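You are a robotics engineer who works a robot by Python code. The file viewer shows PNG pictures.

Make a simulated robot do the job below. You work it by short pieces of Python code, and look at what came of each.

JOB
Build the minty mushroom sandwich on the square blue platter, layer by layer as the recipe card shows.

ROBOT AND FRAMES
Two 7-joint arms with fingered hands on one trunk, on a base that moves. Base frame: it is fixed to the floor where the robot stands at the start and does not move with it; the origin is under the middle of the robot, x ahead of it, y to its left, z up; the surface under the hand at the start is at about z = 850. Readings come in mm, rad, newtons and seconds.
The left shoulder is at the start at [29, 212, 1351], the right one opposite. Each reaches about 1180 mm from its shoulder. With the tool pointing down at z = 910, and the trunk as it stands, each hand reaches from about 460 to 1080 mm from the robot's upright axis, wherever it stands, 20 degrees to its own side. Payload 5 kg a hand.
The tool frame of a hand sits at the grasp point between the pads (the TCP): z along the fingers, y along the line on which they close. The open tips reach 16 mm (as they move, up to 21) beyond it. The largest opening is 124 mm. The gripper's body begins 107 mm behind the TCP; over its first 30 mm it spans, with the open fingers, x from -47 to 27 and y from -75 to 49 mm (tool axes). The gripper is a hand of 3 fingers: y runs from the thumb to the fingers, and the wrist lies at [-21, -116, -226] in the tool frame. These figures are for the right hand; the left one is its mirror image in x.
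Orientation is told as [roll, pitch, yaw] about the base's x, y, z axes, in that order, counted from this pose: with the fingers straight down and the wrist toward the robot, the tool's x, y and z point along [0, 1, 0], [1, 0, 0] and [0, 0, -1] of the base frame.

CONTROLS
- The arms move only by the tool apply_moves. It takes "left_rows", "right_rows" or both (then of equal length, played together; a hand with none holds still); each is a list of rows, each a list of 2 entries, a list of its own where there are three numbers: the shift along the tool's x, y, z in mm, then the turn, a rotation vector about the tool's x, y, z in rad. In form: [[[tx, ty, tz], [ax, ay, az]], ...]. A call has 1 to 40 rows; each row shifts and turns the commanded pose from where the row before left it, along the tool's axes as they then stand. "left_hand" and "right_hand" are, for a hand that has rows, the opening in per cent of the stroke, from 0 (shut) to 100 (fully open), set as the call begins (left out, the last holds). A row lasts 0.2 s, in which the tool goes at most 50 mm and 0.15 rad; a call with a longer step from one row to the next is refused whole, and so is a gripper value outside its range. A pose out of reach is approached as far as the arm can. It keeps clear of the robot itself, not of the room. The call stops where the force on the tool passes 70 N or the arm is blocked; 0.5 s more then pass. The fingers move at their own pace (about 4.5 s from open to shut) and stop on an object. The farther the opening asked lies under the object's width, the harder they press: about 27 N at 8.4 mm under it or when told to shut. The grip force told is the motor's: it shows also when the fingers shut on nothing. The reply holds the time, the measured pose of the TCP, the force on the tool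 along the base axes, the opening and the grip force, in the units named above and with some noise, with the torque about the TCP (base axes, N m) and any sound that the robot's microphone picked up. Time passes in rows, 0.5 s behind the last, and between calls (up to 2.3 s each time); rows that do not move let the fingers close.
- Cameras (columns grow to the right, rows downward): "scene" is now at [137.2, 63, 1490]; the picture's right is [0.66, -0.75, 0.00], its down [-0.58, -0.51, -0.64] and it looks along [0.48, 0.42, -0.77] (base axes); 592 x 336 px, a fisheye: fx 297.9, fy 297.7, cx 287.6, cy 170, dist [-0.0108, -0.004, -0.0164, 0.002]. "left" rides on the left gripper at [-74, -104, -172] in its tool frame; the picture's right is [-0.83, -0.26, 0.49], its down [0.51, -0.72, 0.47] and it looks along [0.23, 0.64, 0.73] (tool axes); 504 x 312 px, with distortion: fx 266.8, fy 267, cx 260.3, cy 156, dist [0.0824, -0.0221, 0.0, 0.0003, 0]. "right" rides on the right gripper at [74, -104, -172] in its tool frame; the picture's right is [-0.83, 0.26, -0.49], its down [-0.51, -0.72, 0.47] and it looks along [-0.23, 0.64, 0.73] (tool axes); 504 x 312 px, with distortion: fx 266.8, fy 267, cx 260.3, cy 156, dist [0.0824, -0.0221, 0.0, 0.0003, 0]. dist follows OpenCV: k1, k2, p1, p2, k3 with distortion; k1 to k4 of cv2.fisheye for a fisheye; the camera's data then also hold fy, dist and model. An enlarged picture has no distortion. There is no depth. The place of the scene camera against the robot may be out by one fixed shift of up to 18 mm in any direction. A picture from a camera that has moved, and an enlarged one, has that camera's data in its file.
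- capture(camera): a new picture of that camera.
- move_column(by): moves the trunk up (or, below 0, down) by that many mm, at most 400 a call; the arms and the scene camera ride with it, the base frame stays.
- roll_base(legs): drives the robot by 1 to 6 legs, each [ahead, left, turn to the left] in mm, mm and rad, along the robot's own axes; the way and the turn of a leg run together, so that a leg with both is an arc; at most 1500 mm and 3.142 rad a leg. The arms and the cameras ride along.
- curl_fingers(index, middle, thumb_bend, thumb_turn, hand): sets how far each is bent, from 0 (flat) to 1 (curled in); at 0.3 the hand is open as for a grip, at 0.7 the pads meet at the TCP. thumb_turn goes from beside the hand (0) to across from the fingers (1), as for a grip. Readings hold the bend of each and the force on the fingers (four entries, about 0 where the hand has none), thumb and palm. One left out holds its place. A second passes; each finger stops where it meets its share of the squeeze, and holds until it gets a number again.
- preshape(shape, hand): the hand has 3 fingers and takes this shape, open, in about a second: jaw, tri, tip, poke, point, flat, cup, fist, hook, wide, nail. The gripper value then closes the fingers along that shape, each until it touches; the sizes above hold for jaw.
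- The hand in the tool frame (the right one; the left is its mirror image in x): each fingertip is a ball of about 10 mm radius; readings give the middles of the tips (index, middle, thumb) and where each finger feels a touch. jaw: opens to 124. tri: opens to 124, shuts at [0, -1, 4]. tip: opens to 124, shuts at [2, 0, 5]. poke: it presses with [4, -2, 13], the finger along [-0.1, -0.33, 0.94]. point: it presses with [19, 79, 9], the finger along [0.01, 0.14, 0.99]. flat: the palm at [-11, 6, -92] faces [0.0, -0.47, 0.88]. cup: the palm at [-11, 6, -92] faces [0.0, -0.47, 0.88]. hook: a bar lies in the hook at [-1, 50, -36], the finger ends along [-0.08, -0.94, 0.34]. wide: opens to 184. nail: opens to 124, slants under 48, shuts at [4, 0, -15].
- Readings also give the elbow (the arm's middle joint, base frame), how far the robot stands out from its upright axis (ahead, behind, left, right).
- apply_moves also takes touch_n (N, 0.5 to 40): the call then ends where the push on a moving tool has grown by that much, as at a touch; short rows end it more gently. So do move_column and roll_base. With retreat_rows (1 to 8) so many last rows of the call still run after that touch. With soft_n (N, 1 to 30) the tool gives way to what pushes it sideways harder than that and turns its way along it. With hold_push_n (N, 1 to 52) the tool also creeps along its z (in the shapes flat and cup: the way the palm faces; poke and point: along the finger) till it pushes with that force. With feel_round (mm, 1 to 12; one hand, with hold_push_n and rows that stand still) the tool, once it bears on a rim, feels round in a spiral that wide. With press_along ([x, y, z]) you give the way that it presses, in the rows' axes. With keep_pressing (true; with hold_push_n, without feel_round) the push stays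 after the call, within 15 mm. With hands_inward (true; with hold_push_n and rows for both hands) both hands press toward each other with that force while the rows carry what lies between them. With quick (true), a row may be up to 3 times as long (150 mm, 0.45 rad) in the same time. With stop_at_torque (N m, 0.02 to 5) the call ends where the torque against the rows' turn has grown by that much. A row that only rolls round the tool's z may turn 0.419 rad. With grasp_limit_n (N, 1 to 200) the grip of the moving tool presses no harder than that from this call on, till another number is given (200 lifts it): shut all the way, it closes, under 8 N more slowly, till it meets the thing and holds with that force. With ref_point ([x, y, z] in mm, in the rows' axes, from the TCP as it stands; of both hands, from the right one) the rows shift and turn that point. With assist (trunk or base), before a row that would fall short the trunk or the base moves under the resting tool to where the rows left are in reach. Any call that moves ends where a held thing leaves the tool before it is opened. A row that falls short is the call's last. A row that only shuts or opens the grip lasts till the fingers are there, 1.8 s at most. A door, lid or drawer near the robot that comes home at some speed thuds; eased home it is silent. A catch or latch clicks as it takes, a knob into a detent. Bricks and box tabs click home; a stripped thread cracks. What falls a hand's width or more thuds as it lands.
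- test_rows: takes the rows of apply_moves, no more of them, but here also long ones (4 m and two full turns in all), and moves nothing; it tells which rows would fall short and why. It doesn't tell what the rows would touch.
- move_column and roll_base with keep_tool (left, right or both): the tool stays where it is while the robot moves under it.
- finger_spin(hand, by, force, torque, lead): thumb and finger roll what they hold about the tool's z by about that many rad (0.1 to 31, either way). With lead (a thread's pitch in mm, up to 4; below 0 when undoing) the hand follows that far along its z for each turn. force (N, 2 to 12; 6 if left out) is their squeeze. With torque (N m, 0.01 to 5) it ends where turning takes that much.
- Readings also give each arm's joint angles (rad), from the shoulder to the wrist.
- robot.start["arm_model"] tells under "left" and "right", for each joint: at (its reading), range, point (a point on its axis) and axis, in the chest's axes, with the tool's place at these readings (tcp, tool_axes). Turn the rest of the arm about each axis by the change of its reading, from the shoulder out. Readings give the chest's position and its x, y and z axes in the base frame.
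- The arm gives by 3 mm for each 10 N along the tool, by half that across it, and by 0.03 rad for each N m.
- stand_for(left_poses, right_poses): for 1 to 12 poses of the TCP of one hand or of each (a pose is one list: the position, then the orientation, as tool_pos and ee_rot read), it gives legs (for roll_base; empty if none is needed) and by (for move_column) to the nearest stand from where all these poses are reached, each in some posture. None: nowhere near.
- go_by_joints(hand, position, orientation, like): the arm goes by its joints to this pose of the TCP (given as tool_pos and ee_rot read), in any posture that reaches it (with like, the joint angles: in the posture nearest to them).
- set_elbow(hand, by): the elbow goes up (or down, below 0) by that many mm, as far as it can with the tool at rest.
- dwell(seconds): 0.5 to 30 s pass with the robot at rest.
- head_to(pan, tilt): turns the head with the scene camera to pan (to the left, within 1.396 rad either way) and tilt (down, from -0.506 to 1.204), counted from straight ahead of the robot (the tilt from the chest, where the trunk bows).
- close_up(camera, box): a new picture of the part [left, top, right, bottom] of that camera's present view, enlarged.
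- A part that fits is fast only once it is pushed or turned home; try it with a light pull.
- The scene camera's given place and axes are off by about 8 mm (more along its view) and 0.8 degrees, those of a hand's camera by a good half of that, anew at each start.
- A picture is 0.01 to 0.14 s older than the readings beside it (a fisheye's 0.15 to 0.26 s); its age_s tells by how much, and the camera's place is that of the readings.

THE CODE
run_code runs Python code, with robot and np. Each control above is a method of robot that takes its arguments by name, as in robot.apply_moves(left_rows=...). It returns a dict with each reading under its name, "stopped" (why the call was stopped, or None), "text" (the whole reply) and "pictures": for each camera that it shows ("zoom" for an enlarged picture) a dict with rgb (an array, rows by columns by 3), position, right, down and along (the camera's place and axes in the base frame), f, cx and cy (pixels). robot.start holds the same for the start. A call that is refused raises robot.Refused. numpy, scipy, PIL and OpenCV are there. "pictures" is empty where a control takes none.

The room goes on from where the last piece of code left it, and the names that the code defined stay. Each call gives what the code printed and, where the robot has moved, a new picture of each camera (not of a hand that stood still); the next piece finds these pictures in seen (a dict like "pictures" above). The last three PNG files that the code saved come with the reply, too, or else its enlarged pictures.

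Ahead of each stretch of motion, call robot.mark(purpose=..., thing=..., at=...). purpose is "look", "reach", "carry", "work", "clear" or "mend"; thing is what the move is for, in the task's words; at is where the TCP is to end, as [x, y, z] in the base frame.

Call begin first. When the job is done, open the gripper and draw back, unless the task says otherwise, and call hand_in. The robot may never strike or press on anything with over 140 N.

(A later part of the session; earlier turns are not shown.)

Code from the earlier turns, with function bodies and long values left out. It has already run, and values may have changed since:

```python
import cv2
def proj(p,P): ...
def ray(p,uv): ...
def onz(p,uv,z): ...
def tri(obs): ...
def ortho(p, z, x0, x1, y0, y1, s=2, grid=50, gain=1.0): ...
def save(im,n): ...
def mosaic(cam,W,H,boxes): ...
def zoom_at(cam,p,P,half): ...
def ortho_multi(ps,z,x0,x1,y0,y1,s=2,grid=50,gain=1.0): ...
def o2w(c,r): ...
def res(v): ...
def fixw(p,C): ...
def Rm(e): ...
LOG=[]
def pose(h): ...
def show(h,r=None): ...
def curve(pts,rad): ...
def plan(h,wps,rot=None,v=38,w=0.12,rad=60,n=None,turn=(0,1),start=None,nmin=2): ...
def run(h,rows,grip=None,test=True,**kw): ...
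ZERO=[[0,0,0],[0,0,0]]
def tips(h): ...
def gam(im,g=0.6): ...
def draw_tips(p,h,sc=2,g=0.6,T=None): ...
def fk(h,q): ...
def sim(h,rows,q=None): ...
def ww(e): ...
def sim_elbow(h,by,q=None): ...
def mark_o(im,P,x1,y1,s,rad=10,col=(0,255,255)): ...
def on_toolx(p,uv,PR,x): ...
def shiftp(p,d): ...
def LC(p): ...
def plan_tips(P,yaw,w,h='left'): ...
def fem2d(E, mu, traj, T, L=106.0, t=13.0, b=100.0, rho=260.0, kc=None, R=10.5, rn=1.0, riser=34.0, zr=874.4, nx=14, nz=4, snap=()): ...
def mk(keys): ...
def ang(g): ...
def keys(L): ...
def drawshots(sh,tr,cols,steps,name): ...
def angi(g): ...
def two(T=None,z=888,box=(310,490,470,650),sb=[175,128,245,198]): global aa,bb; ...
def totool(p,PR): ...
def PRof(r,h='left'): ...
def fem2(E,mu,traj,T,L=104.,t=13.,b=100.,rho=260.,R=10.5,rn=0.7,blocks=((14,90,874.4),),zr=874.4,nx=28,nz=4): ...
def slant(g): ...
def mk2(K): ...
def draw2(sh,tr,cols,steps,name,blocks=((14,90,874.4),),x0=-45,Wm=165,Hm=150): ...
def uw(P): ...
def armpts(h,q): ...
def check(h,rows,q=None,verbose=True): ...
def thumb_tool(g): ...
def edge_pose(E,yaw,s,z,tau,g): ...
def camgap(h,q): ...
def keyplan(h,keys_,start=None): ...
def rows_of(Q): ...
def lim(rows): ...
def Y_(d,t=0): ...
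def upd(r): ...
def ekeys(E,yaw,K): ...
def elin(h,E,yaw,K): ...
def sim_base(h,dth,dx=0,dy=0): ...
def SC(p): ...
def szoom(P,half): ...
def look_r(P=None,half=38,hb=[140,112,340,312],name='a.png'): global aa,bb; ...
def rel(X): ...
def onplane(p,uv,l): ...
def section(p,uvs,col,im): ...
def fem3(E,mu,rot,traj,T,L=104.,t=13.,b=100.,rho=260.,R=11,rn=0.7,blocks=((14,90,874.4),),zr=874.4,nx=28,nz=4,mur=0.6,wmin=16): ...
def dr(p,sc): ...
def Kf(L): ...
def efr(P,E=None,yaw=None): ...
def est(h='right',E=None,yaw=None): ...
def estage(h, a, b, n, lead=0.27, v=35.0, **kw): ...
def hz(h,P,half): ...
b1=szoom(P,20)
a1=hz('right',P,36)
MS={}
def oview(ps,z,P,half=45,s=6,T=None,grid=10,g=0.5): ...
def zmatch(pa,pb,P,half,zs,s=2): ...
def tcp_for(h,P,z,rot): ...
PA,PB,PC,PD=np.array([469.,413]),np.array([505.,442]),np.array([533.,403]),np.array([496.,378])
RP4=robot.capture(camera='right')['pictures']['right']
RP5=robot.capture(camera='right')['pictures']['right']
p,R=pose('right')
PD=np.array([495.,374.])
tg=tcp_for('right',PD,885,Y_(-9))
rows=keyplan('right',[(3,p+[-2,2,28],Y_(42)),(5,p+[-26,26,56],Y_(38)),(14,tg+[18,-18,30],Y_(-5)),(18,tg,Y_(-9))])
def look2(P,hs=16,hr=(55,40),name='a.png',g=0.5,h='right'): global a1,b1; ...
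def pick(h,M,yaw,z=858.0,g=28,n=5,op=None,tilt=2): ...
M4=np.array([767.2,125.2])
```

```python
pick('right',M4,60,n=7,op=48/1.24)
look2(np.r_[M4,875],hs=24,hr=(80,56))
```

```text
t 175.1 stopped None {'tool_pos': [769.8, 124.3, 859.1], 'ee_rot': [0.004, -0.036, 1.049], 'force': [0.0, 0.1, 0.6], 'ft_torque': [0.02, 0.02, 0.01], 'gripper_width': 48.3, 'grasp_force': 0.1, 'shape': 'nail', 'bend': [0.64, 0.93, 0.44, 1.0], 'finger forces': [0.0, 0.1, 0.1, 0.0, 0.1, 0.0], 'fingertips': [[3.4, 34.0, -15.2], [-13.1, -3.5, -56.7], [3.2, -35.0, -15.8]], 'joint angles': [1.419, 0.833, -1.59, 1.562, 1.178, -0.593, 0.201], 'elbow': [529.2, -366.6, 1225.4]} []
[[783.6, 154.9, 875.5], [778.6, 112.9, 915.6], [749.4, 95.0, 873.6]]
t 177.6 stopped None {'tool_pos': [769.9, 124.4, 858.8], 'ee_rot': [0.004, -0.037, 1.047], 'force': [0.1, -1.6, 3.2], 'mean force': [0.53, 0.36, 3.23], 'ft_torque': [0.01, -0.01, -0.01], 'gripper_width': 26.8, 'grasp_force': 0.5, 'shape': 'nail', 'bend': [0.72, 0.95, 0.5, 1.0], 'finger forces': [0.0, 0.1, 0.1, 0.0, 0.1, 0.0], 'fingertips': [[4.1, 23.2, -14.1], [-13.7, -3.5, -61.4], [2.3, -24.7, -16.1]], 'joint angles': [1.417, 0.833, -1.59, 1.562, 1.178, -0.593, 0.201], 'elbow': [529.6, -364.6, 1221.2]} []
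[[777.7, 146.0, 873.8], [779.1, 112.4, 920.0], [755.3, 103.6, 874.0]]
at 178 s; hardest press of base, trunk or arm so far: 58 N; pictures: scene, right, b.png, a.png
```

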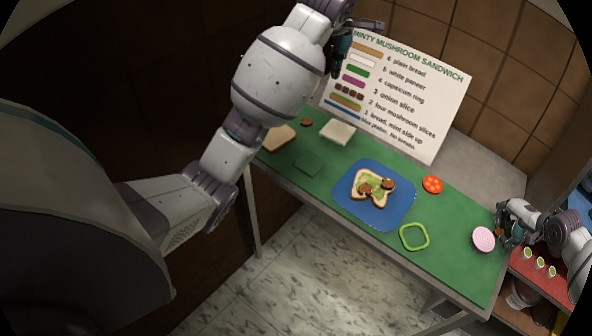

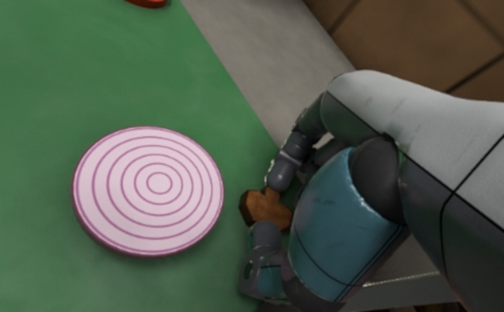

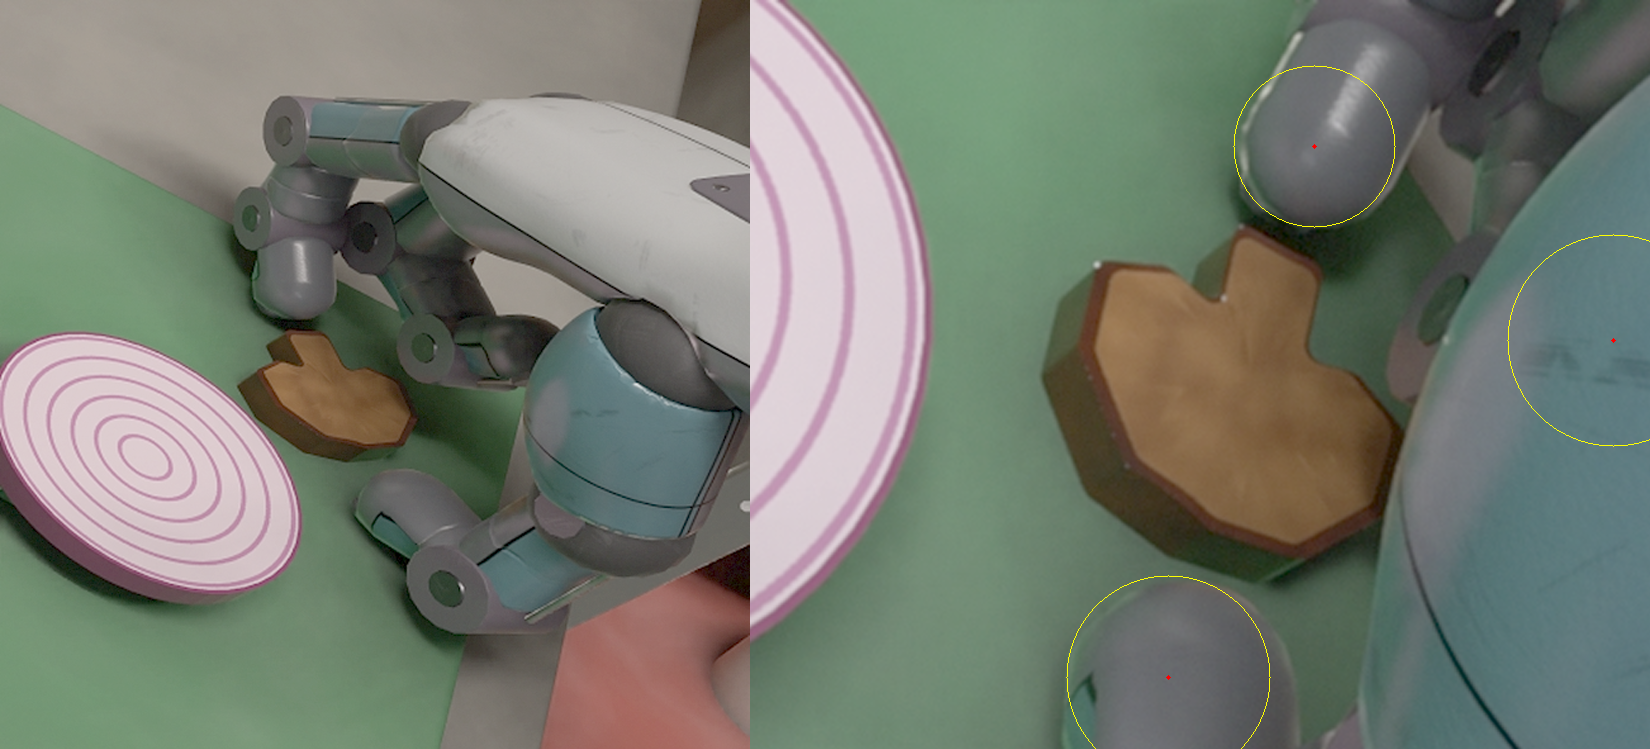

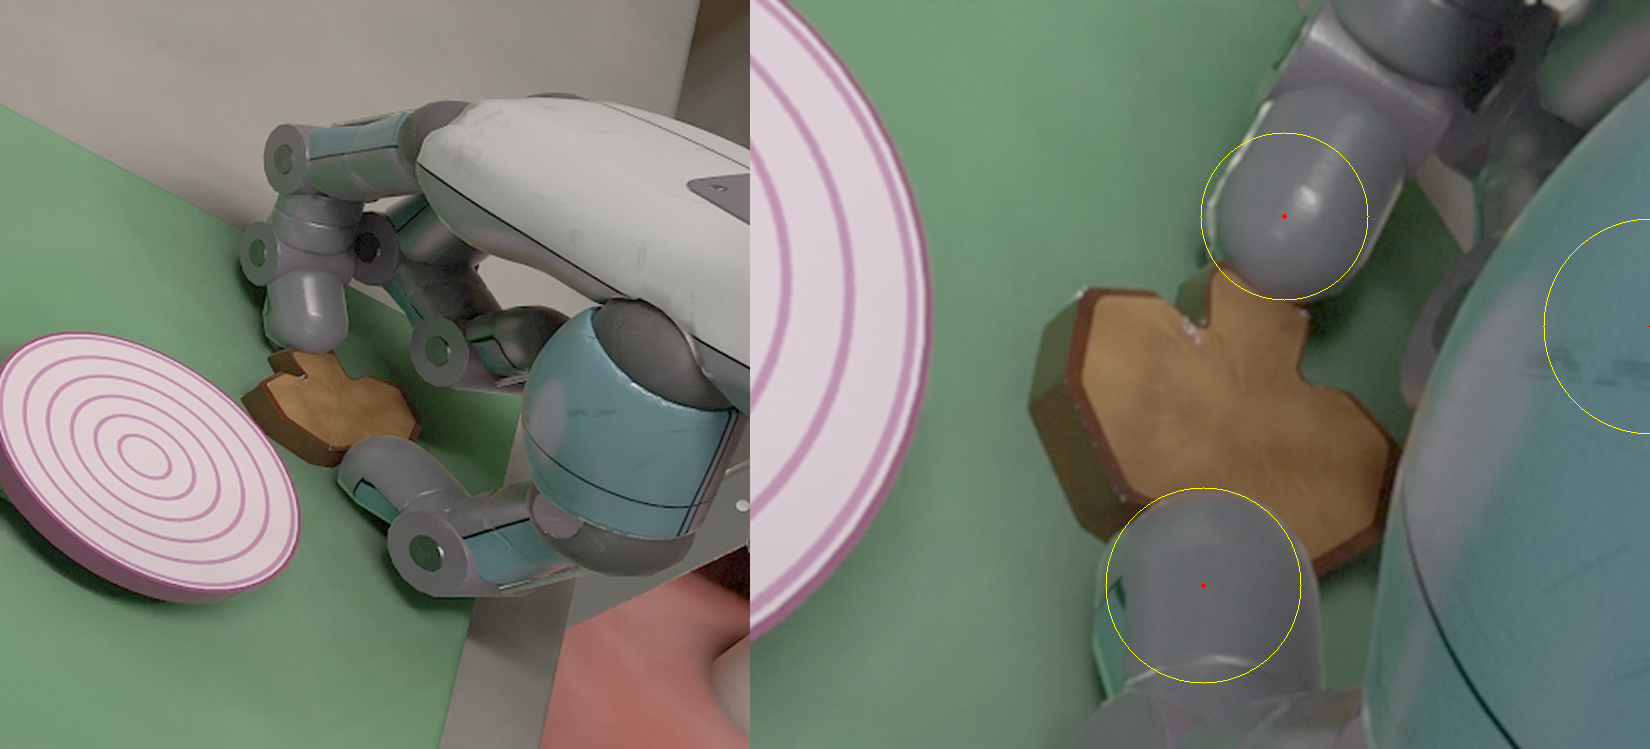

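```python
RP6=robot.capture(camera='right')['pictures']['right']
tg=tcp_for('right',PD,885.5,Y_(-9,2))
robot.mark(purpose='carry',thing='mushroom slice',at=[float(x) for x in tg])
p,R=pose('right')
rows=keyplan('right',[(3,p+[-1,2,22],Y_(60,2)),(6,p+[-30,48,54],Y_(51,2)),(15,tg+[20,-16,30],Y_(-4,2)),(19,tg,Y_(-9,2))]);print(lim(rows))
r=run('right',rows);print(tips('right').round(1))
look2(pose('right')[0]+[0,0,10],hs=30,hr=(110,76))
```

```text
(np.float64(40.4), np.float64(0.135))
t 178.9 stopped stopped in row 4 (right hand): the held thing left the tool; the commanded pose is now the measured one {'tool_pos': [770.6, 128.1, 883.8], 'ee_rot': [-0.003, -0.035, 1.041], 'force': [0.4, -1.2, 0.8], 'ft_torque': [-0.02, -0.02, -0.01], 'gripper_width': 28.1, 'grasp_force': 0.2, 'shape': 'nail', 'bend': [0.71, 0.93, 0.5, 1.0], 'finger forces': [0.0, 0.1, 0.0, 0.1, 0.1, 0.0], 'fingertips': [[4.4, 24.0, -13.4], [-13.4, -4.5, -56.8], [2.3, -24.7, -16.1]], 'joint angles': [1.442, 0.843, -1.573, 1.599, 1.159, -0.641, 0.236], 'elbow': [531.4, -368.2, 1229.6]} []
[[778.7 150.6 898. ]
 [778.7 115.8 940.4]
 [755.8 107.5 899. ]]
at 179 s; hardest press of base, trunk or arm so far: 58 N; pictures: scene, right, a.png
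```

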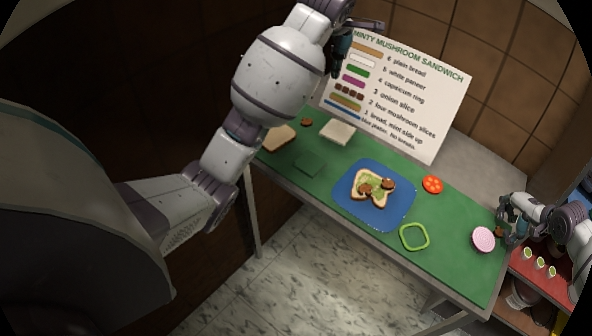

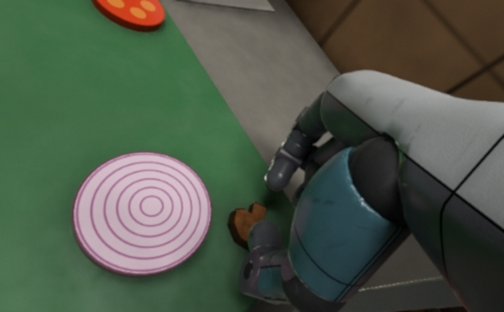

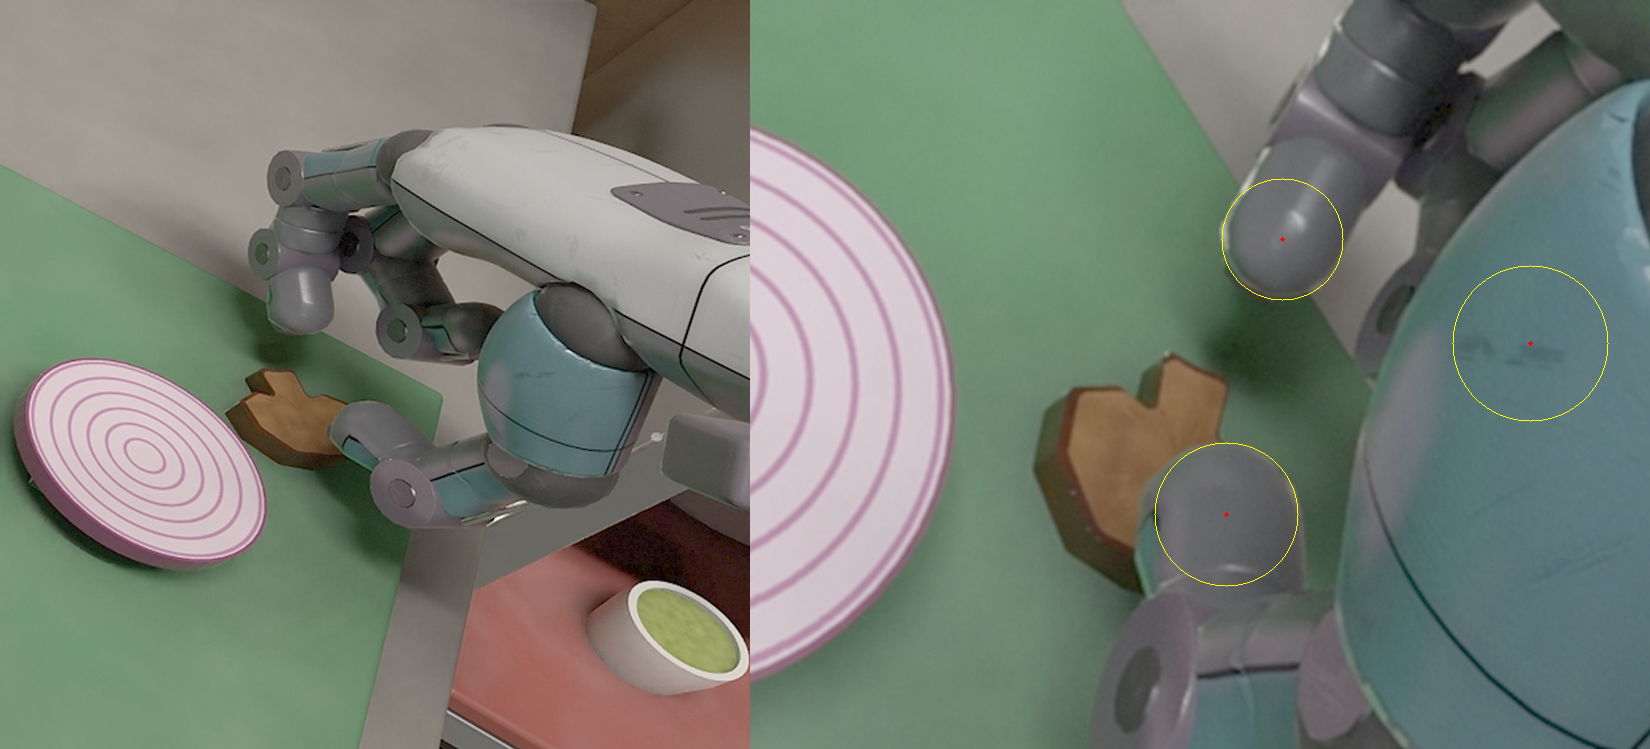

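```python
save(oview([a1,b1],872,M4),'o.png')
import numpy as np
print(onz(a1,np.array([[ (1197-750+100)*a1['rgb'].shape[0]/750, 364*a1['rgb'].shape[0]/750]]),872))
```

```text
[775.13 139.37 872.  ]
at 179 s; hardest press of base, trunk or arm so far: 58 N; pictures: o.png
```

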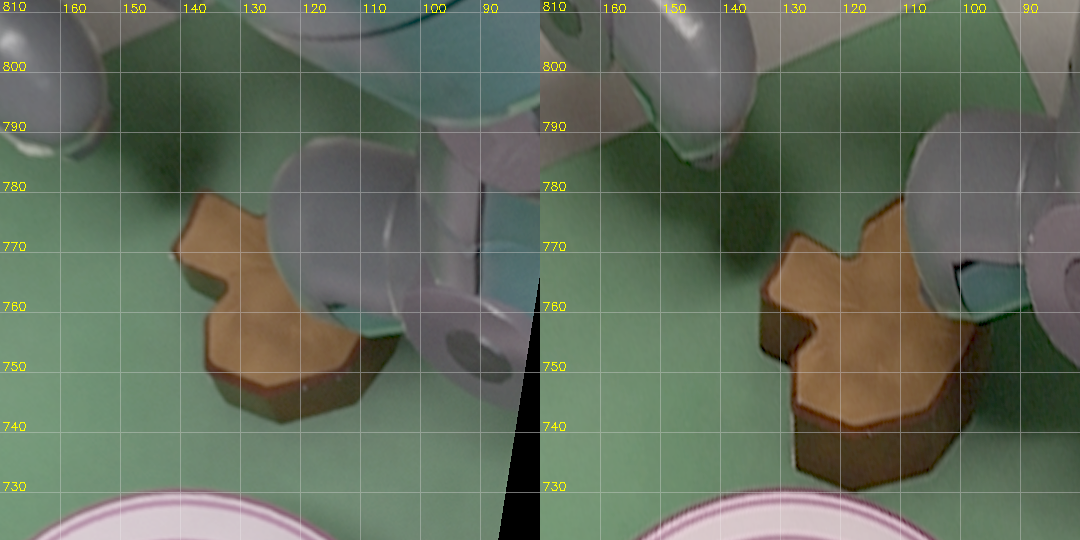

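```python
M4=np.array([765.8,122.6])
robot.mark(purpose='mend',thing='mushroom slice',at=[769,121,858])
pick('right',M4,60,z=857.5,n=6,op=47/1.24,g=22.5,tilt=0)
look2(np.r_[M4,875],hs=24,hr=(80,56),name='b.png')
tg=tcp_for('right',PD,885,Y_(-9))
robot.mark(purpose='carry',thing='mushroom slice',at=[float(x) for x in tg])
p,R=pose('right')
rows=keyplan('right',[(3,p+[-1,2,22],Y_(60)),(6,p+[-30,48,54],Y_(51)),(15,tg+[20,-16,30],Y_(-4)),(19,tg,Y_(-9))]);print(lim(rows))
r=run('right',rows);print(tips('right').round(1))
look2(pose('right')[0]+[0,0,10],hs=30,hr=(110,76))
```

```text
t 180.4 stopped None {'tool_pos': [766.4, 121.4, 858.2], 'ee_rot': [0.002, -0.002, 1.049], 'force': [0.1, 0.4, 0.3], 'ft_torque': [0.02, 0.02, 0.02], 'gripper_width': 47.3, 'grasp_force': 0.0, 'shape': 'nail', 'bend': [0.64, 0.93, 0.45, 1.0], 'finger forces': [0.5, 0.0, 0.1, 0.0, 0.0, 0.0], 'fingertips': [[2.9, 32.5, -14.0], [-13.4, -4.5, -56.8], [2.6, -33.8, -15.8]], 'touch': [[7.6, 28.8, -3.7], None, None], 'joint angles': [1.417, 0.829, -1.581, 1.562, 1.187, -0.637, 0.19], 'elbow': [534.1, -364.3, 1220.0]} []
[[780.1, 151.0, 872.3], [775.8, 110.7, 915.0], [747.3, 93.4, 873.9]]
t 182.8 stopped None {'tool_pos': [766.6, 121.3, 858.3], 'ee_rot': [0.002, -0.002, 1.049], 'force': [-0.2, -0.1, 2.7], 'mean force': [-0.69, -0.7, 3.12], 'ft_torque': [0.0, 0.02, -0.01], 'gripper_width': 23.7, 'grasp_force': 4.7, 'shape': 'nail', 'bend': [0.72, 0.99, 0.5, 1.0], 'finger forces': [0.0, 0.1, 0.1, 0.1, 0.0, 0.1], 'fingertips': [[4.4, 20.0, -15.2], [-13.6, -3.6, -68.1], [3.8, -23.8, -16.5]], 'joint angles': [1.417, 0.827, -1.581, 1.56, 1.187, -0.637, 0.19], 'elbow': [529.8, -363.6, 1218.7]} []
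[[772.8, 140.8, 873.5], [776.6, 111.2, 926.4], [751.5, 102.5, 874.8]]
(np.float64(40.1), np.float64(0.135))
t 187.0 stopped None {'tool_pos': [498.0, 370.4, 884.0], 'ee_rot': [-0.006, -0.002, -0.162], 'force': [1.0, -0.7, 0.5], 'ft_torque': [0.04, -0.01, 0.02], 'gripper_width': 21.7, 'grasp_force': 0.7, 'shape': 'nail', 'bend': [0.72, 0.94, 0.5, 1.0], 'finger forces': [0.0, 0.1, 0.0, 0.0, 0.0, 0.0], 'fingertips': [[5.1, 18.4, -14.2], [-12.4, -5.8, -58.6], [3.8, -23.8, -16.5]], 'joint angles': [1.232, 0.14, -1.475, 1.691, 0.41, -1.92, 1.927], 'elbow': [494.2, -61.5, 1098.2]} []
[[517.  372.6 898.2]
 [490.2 359.5 942.7]
 [475.1 378.1 900.4]]
at 187 s; hardest press of base, trunk or arm so far: 58 N; pictures: scene, right, b.png, a.png
```

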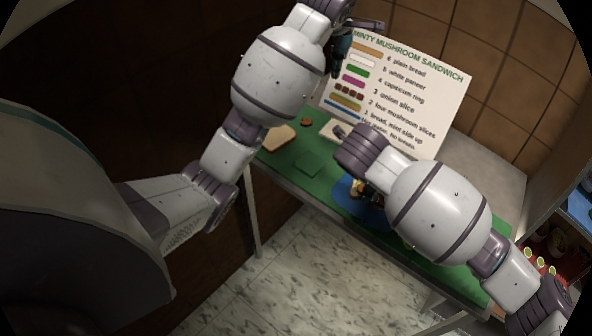

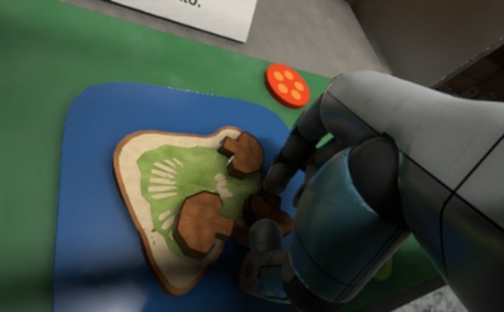

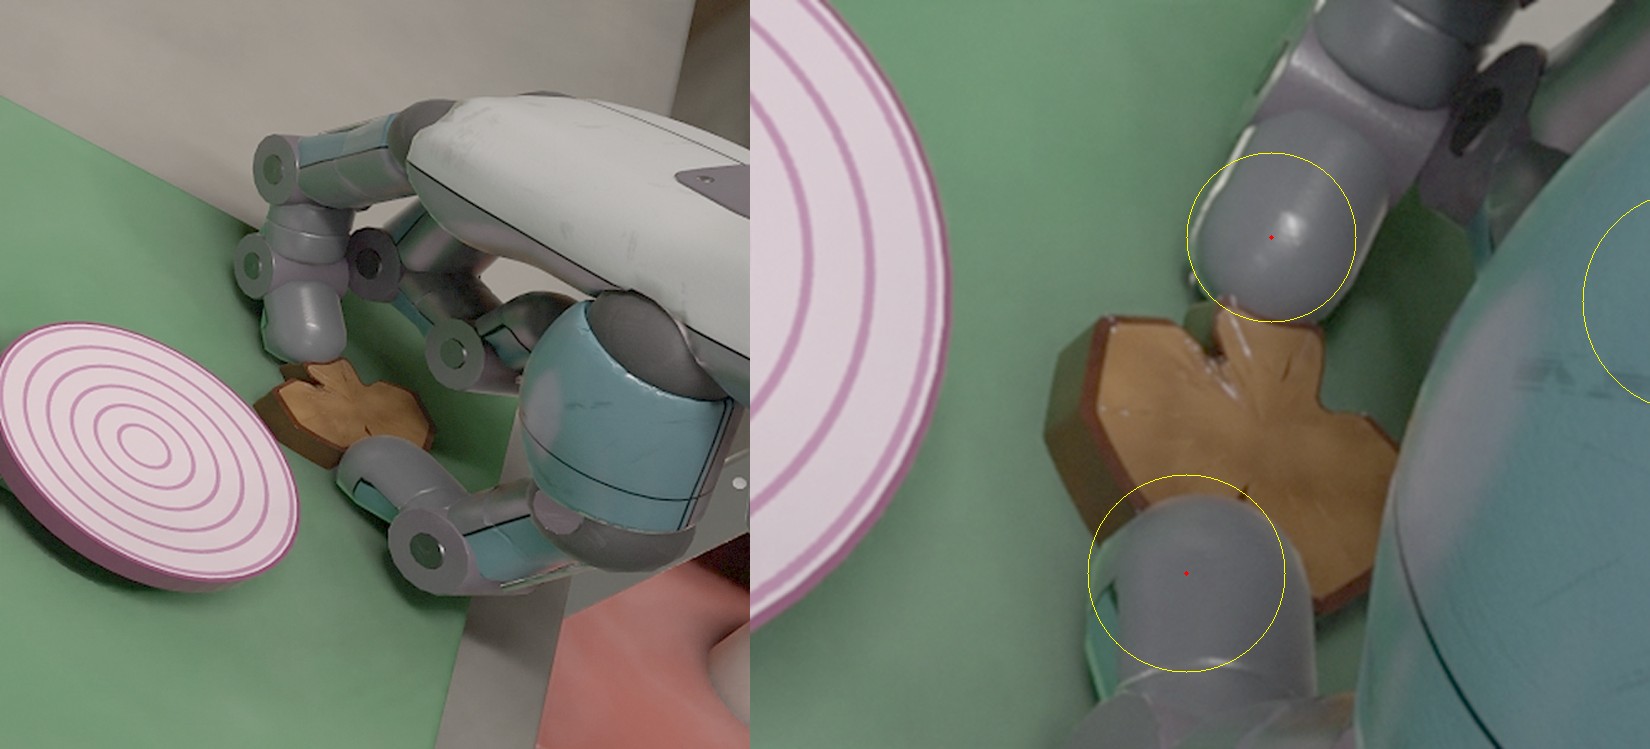

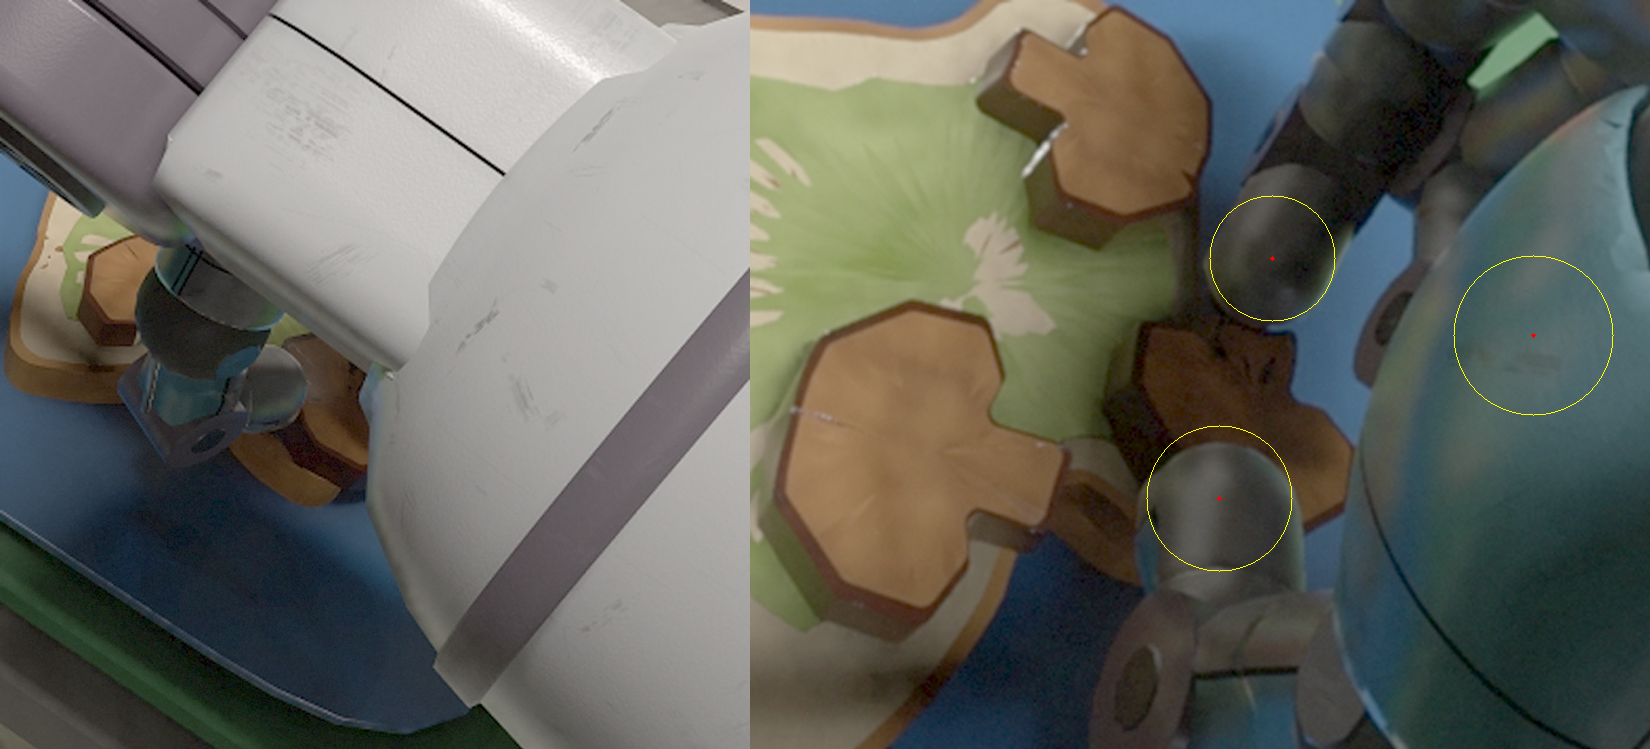

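```python
for a,b in((RP4,RP6),(RP5,RP6),(RP4,RP5)): print(zmatch(a,b,(690,138),30,np.arange(872,898,0.5)))
bo=szoom(np.array([688,138,884.]),22)
save(np.vstack([oview([RP4,RP6,bo],z,(688,138),half=55,s=4,grid=20) for z in (884,888)]),'o.png')
save(np.hstack([cv2.resize(gam(bo['rgb'],0.4),(700,700)),cv2.resize(gam(szoom(np.array([528,632,884.]),26)['rgb'],0.4),(700,700))]),'a.png')
```

```text
(np.float64(881.5), np.float64(0.3))
(np.float64(880.0), np.float64(0.35))
(np.float64(894.0), np.float64(0.87))
at 187 s; hardest press of base, trunk or arm so far: 58 N; pictures: o.png, a.png
```

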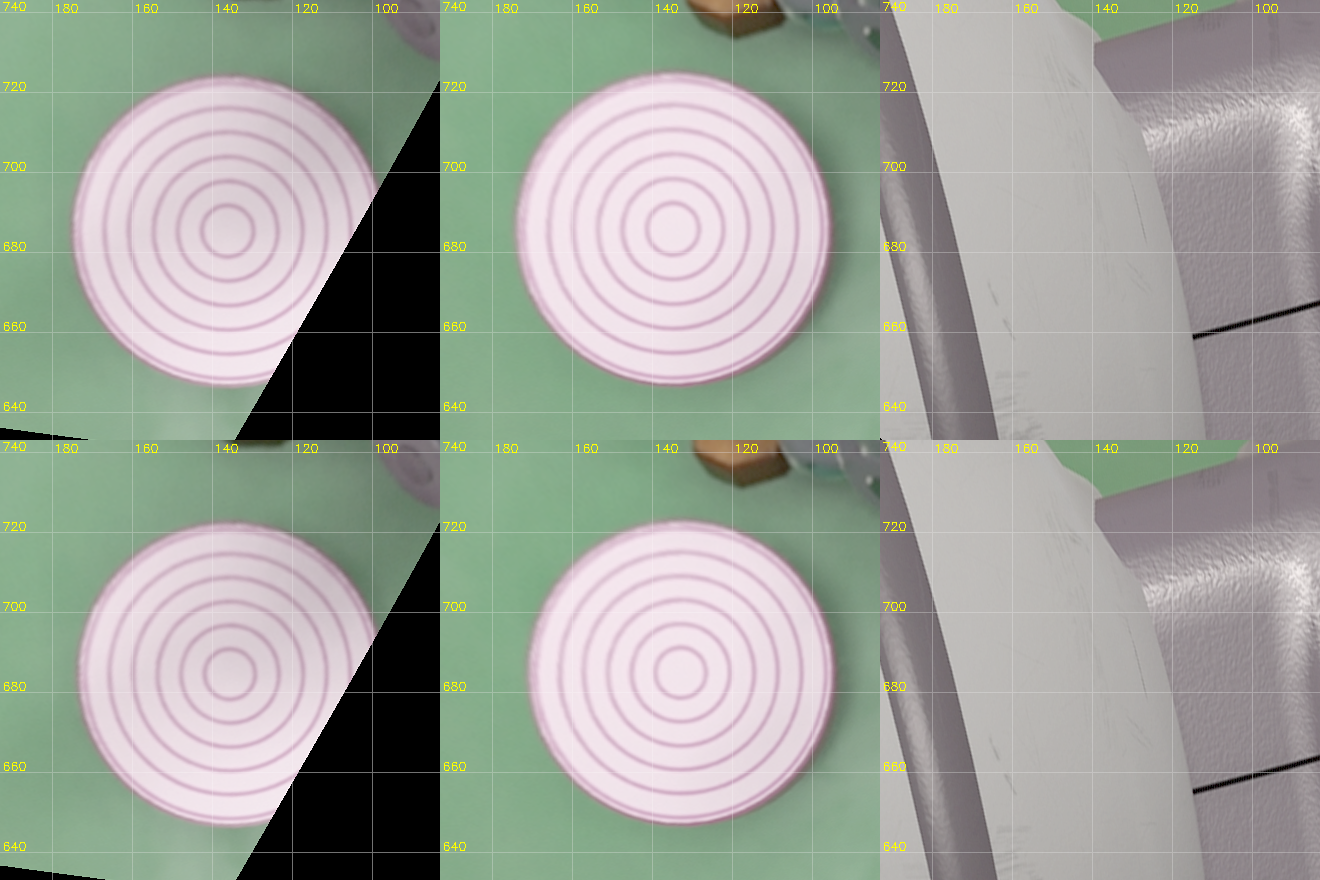

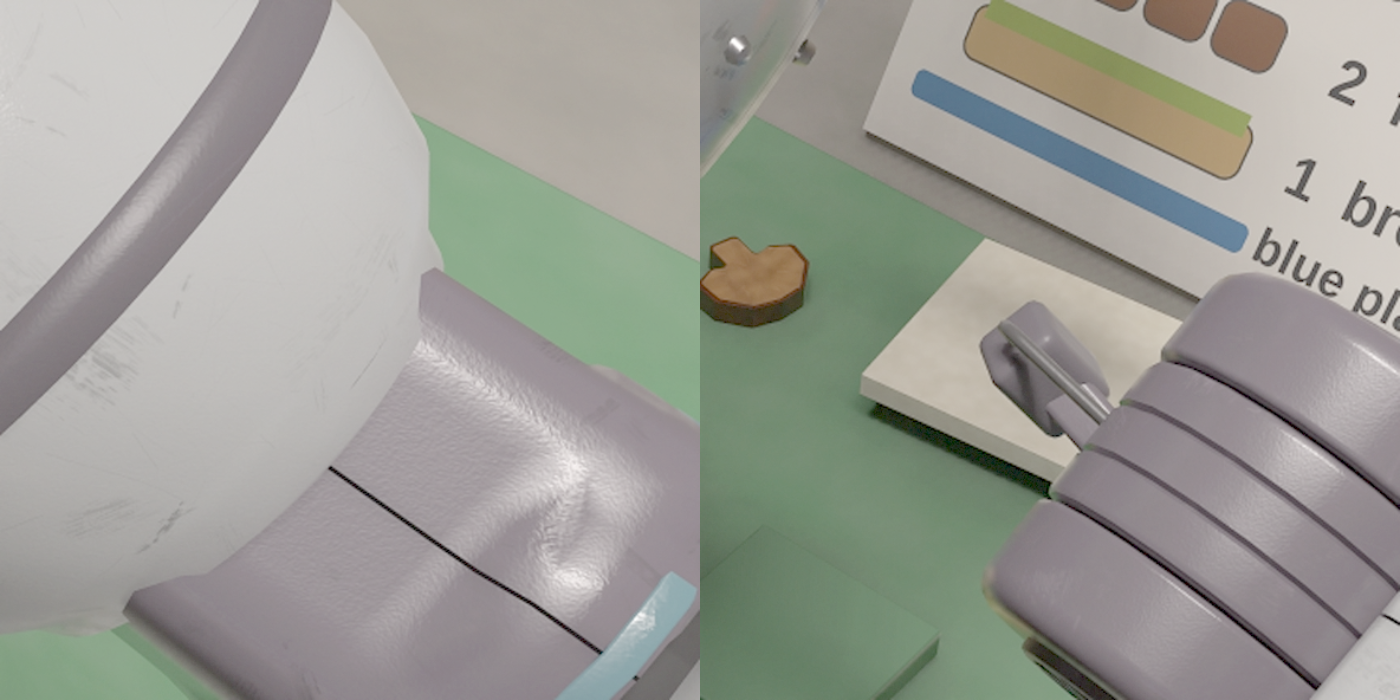

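```python
bz=szoom(np.array([770.6,128.1,893.8]),30);k=bz['rgb'].shape[0]/750
cc=onz(bz,np.array([[145*k,456*k]]),883.5);co=onz(bz,np.array([[29*k,484*k]]),861.5);print(cc,co,np.linalg.norm((co-cc)[:2]),np.degrees(np.arctan2(*(co-cc)[1::-1])))
show('left')
M1=np.array([472.,727.])
for yaw in (90,):
    tg=np.r_[M1,895]-Rm(Y_(yaw))@[-3,0,0]
    rows=keyplan('left',[(6,tg+[8,-18,70],Y_(yaw-6,2)),(11,tg,Y_(yaw)),(15,tg-[0,0,37],Y_(yaw))]);print(lim(rows));q1=check('left',rows)
    print(robot.test_rows(left_rows=rows)['text'][:200])
    for y2 in (-7,173,45,130):
        t2=np.r_[PB,885]
        r2=keyplan('left',[(3,tg-[0,0,14],Y_(yaw)),(6,tg+[3,-45,25],Y_(yaw+(y2-yaw)*0.12)),(18,t2+[-2,22,30],Y_(yaw+(y2-yaw)*0.93)),(22,t2,Y_(y2))],start=np.r_[tg-[0,0,37],Y_(yaw)])
        print(y2,lim(r2));check('left',r2,q1);print(robot.test_rows(left_rows=rows+r2)['text'][:200])
```

```text
[680.27 128.3  883.5 ] [652.06 140.44 861.5 ] 30.708422063561375 156.71062490560425
t 187.0 stopped None {'tool_pos': [508.6, 654.2, 1109.1], 'ee_rot': [0.0, -0.142, 0.86], 'force': [0.5, 1.0, 0.0], 'ft_torque': [-0.01, 0.03, 0.05], 'gripper_width': 62.4, 'grasp_force': 0.1, 'shape': 'jaw', 'bend': [0.5, 0.5, 0.5, 1.0], 'finger forces': [0.1, 0.0, 0.1, 0.1, 0.0, 0.1], 'fingertips': [[-7.3, 40.9, 4.9], [15.8, 40.7, 5.1], [0.3, -41.9, 4.4]], 'joint angles': [0.764, 0.422, 0.016, 1.957, 0.094, -1.77, 0.428], 'elbow': [102.2, 485.7, 992.5]} []
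  elbow w 407
(np.float64(32.1), np.float64(0.132))
left 15 rows; max w elbow/fore/mid/wrist [403. 396. 379. 386.] end w [352. 370. 378. 386.] min y [415. 487. 535. 556.] min z [ 942.  966. 1025. 1084.] max u [278. 395. 518. 651.] 
   end q [ 0.61  0.3   0.07  1.58 -0.3  -1.64  0.97] max|q6| 1.8 elbow [ 77. 415. 942.]
every row is in reach
left fingertips at the last pose, as now bent (base frame): [[478.0, 766.0, 853.0], [454.0, 766.0, 853.0], [470.0, 683.0, 854.0]]
-7 (np.float64(24.6), np.float64(0.141))
left 22 rows; max w elbow/fore/mid/wrist [418. 387. 379. 386.] end w [417. 382. 333. 284.] min y [416. 465. 472. 475.] min z [ 930.  968. 1029. 1090.] max u [239. 381. 516. 651.] 
   end q [ 0.46  0.46 -0.19  1.95  0.64 -1.4  -0.13] max|q6| 1.72 elbow [-14. 447. 940.]
left hand would fall short: row 29, 30, 31, 32, 33, 34, 35, 36, 37 (row 29: the arm would meet the other arm; short by 11.0 mm and 0.07 rad; the last pose is in reach with the trunk moved by -50.0 mm;
173 (np.float64(24.6), np.float64(0.121))
left 22 rows; max w elbow/fore/mid/wrist [355. 372. 379. 386.] end w [ 87.  94. 112. 131.] min y [199. 262. 334. 405.] min z [ 943.  968. 1029. 1090.] max u [315. 457. 592. 728.] 
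   end q [ 0.8  -0.27  0.18  1.42 -0.92 -2.4   2.15] max|q6| 2.43 elbow [248. 199. 983.]
left hand would fall short: row 29, 30, 31, 32, 33, 34, 35, 36 (row 29: joint 6, 7 at its end (1 is at the shoulder); short by 11.0 mm and 0.052 rad; another posture of the arm reaches the last pose; 
45 (np.float64(24.6), np.float64(0.066))
left 22 rows; max w elbow/fore/mid/wrist [355. 372. 379. 386.] end w [317. 277. 230. 184.] min y [352. 367. 370. 373.] min z [ 903.  950. 1029. 1090.] max u [240. 381. 516. 651.] 
   end q [ 0.43  0.24 -0.23  2.02 -0.1  -1.64  0.63] max|q6| 1.77 elbow [ 19. 352. 903.]
left hand would fall short: row 29, 30, 31, 32, 33, 34, 35, 36, 37 (row 29: the arm would meet the other arm; short by 10.0 mm and 0.035 rad; the last pose is in reach with the trunk moved by -50.0 mm
130 (np.float64(24.6), np.float64(0.058))
left 22 rows; max w elbow/fore/mid/wrist [355. 372. 379. 386.] end w [149. 127. 109.  90.] min y [235. 270. 304. 338.] min z [ 933.  968. 1029. 1090.] max u [264. 402. 527. 653.] 
   end q [ 0.64 -0.12 -0.13  1.64 -0.82 -2.22  1.58] max|q6| 2.25 elbow [173. 235. 933.]
every row is in reach
left fingertips at the last pose, as now bent (base frame): [[486.0, 477.0, 880.0], [468.0, 461.0, 880.0], [533.0, 408.0, 881.0]]
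at 187 s; hardest press of base, trunk or arm so far: 58 N; pictures: scene, 503_zoom.png
```

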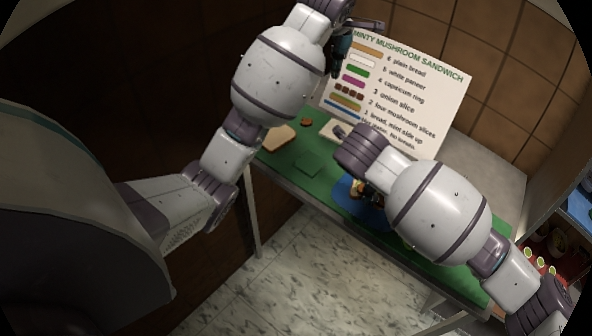

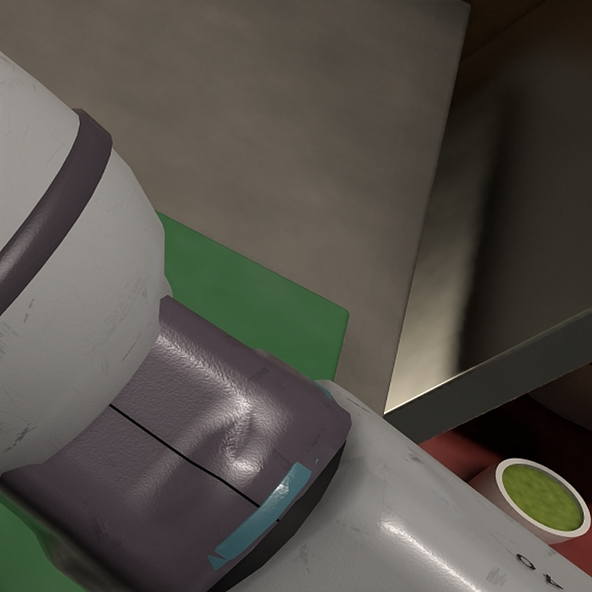

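```python
p,R=pose('right')
robot.mark(purpose='clear',thing='mushroom slice',at=[float(x) for x in p+[25,-25,62]])
r=run('right',keyplan('right',[(1,p+[0.5,3,0],Y_(-9)),(3,p+[0.5,3.5,1.5],Y_(-9)),(6,p+[3,0,30],Y_(-8)),(9,p+[25,-25,62],Y_(-3))]),grip=46/1.24,grasp_limit_n=10)
look2(np.array([498,395,895.]),hs=30,hr=(110,76),name='b.png')
ON=np.array([685.5,135.5])
robot.mark(purpose='reach',thing='mushroom slice',at=[469,727,858])
r=upd(robot.preshape(shape='nail',hand='left'));show('left',r)
tl=np.r_[M1,892]-Rm(Y_(92))@[-3,0,0]
rl=keyplan('left',[(7,tl+[8,-18,70],Y_(86,2)),(12,tl,Y_(92))])
tr2=np.r_[ON,945]-Rm(Y_(22))@[-2,0,0]
rr=keyplan('right',[(12,tr2,Y_(22))]);print(lim(rl),lim(rr));check('left',rl);check('right',rr)
t=robot.test_rows(left_rows=rl,right_rows=rr)['text'];print(t[:200])
if 'every row is in reach' in t:
    r=upd(robot.apply_moves(left_rows=rl,right_rows=rr,left_hand=48/1.24,right_hand=80));LOG.append(r);show('left',r);show('right',r)
    look2(np.r_[M1,880],hs=24,hr=(90,62),h='left')
    T=tips('left')[[0,2]]
    save(oview([a1,LC(a1)],872,M1,T=np.vstack([T,T.mean(0)])),'o.png')
```

```text
t 189.3 stopped None {'tool_pos': [522.0, 344.6, 944.4], 'ee_rot': [0.004, 0.002, -0.051], 'force': [-0.4, 0.0, 0.3], 'ft_torque': [0.02, -0.01, -0.02], 'gripper_width': 45.0, 'grasp_force': 0.0, 'shape': 'nail', 'bend': [0.65, 0.93, 0.45, 1.0], 'finger forces': [0.0, 0.0, 0.0, 0.0, 0.1, 0.0], 'fingertips': [[3.0, 33.2, -14.2], [-12.8, -4.9, -57.1], [1.8, -34.1, -15.6]], 'joint angles': [1.307, 0.241, -1.433, 1.824, 0.476, -1.902, 1.819], 'elbow': [524.9, -99.3, 1132.1]} []
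t 190.2 stopped None {'tool_pos': [508.7, 654.2, 1109.0], 'ee_rot': [0.0, -0.142, 0.86], 'force': [0.1, 0.7, 0.0], 'ft_torque': [-0.01, 0.01, -0.02], 'gripper_width': 110.7, 'grasp_force': 0.0, 'shape': 'nail', 'bend': [0.31, 0.92, 0.34, 0.98], 'finger forces': [0.0, 0.1, 0.1, 0.0, 0.1, 0.0], 'fingertips': [[0.2, 69.9, 2.9], [13.8, -4.0, -53.9], [0.1, -71.4, 2.6]], 'joint angles': [0.764, 0.422, 0.016, 1.958, 0.094, -1.77, 0.428], 'elbow': [102.2, 485.7, 992.5]} []
  elbow w 407
(np.float64(27.6), np.float64(0.121)) (np.float64(29.0), np.float64(0.048))
left 12 rows; max w elbow/fore/mid/wrist [403. 397. 377. 383.] end w [353. 370. 377. 383.] min y [421. 492. 534. 555.] min z [ 949.  982. 1050. 1118.] max u [279. 396. 521. 654.] 
   end q [ 0.64  0.3   0.07  1.61 -0.31 -1.72  0.97] max|q6| 1.81 elbow [ 88. 421. 949.]
right 12 rows; max w elbow/fore/mid/wrist [-307. -167.  -18.  130.] end w [-540. -429. -295. -160.] min y [-364. -225.  -75.   74.] min z [1135. 1136. 1153. 1171.] max u [442. 483. 501. 567.] 
   end q [ 1.36  0.82 -1.42  1.96  0.62 -1.27  1.24] max|q6| 1.88 elbow [ 526. -364. 1206.]
every row is in reach
left fingertips at the last pose, as now bent (base frame): [[467.0, 795.0, 889.0], [457.0, 721.0, 948.0], [473.0, 653.0, 890.0]]
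right fingertips at the last pose, as now bent (
t 193.4 stopped None {'tool_pos': [469.5, 724.7, 892.4], 'ee_rot': [0.002, 0.001, 1.605], 'force': [-0.3, 0.2, 0.1], 'ft_torque': [0.01, 0.01, -0.01], 'gripper_width': 48.2, 'grasp_force': 0.2, 'shape': 'nail', 'bend': [0.64, 0.93, 0.44, 1.0], 'finger forces': [0.0, 0.0, 0.1, 0.0, 0.0, 0.1], 'fingertips': [[-3.1, 33.8, -15.0], [13.8, -4.5, -57.0], [-1.9, -35.2, -16.1]], 'joint angles': [0.646, 0.295, 0.07, 1.609, -0.318, -1.716, 0.965], 'elbow': [88.7, 419.9, 951.0]} []
  elbow w 352
t 193.4 stopped None {'tool_pos': [685.7, 136.9, 946.4], 'ee_rot': [-0.006, -0.001, 0.388], 'force': [0.1, -0.2, -0.3], 'ft_torque': [-0.04, -0.04, 0.01], 'gripper_width': 99.2, 'grasp_force': 0.0, 'shape': 'nail', 'bend': [0.38, 0.93, 0.38, 0.98], 'finger forces': [0.0, 0.0, 0.0, 0.1, 0.0, 0.0], 'fingertips': [[-0.4, 59.2, 4.5], [-12.8, -4.9, -57.1], [0.3, -60.3, 3.9]], 'joint angles': [1.358, 0.82, -1.421, 1.957, 0.618, -1.271, 1.236], 'elbow': [528.8, -363.2, 1206.9]} []
at 193 s; hardest press of base, trunk or arm so far: 58 N; pictures: scene, right, left, b.png, a.png, o.png
```

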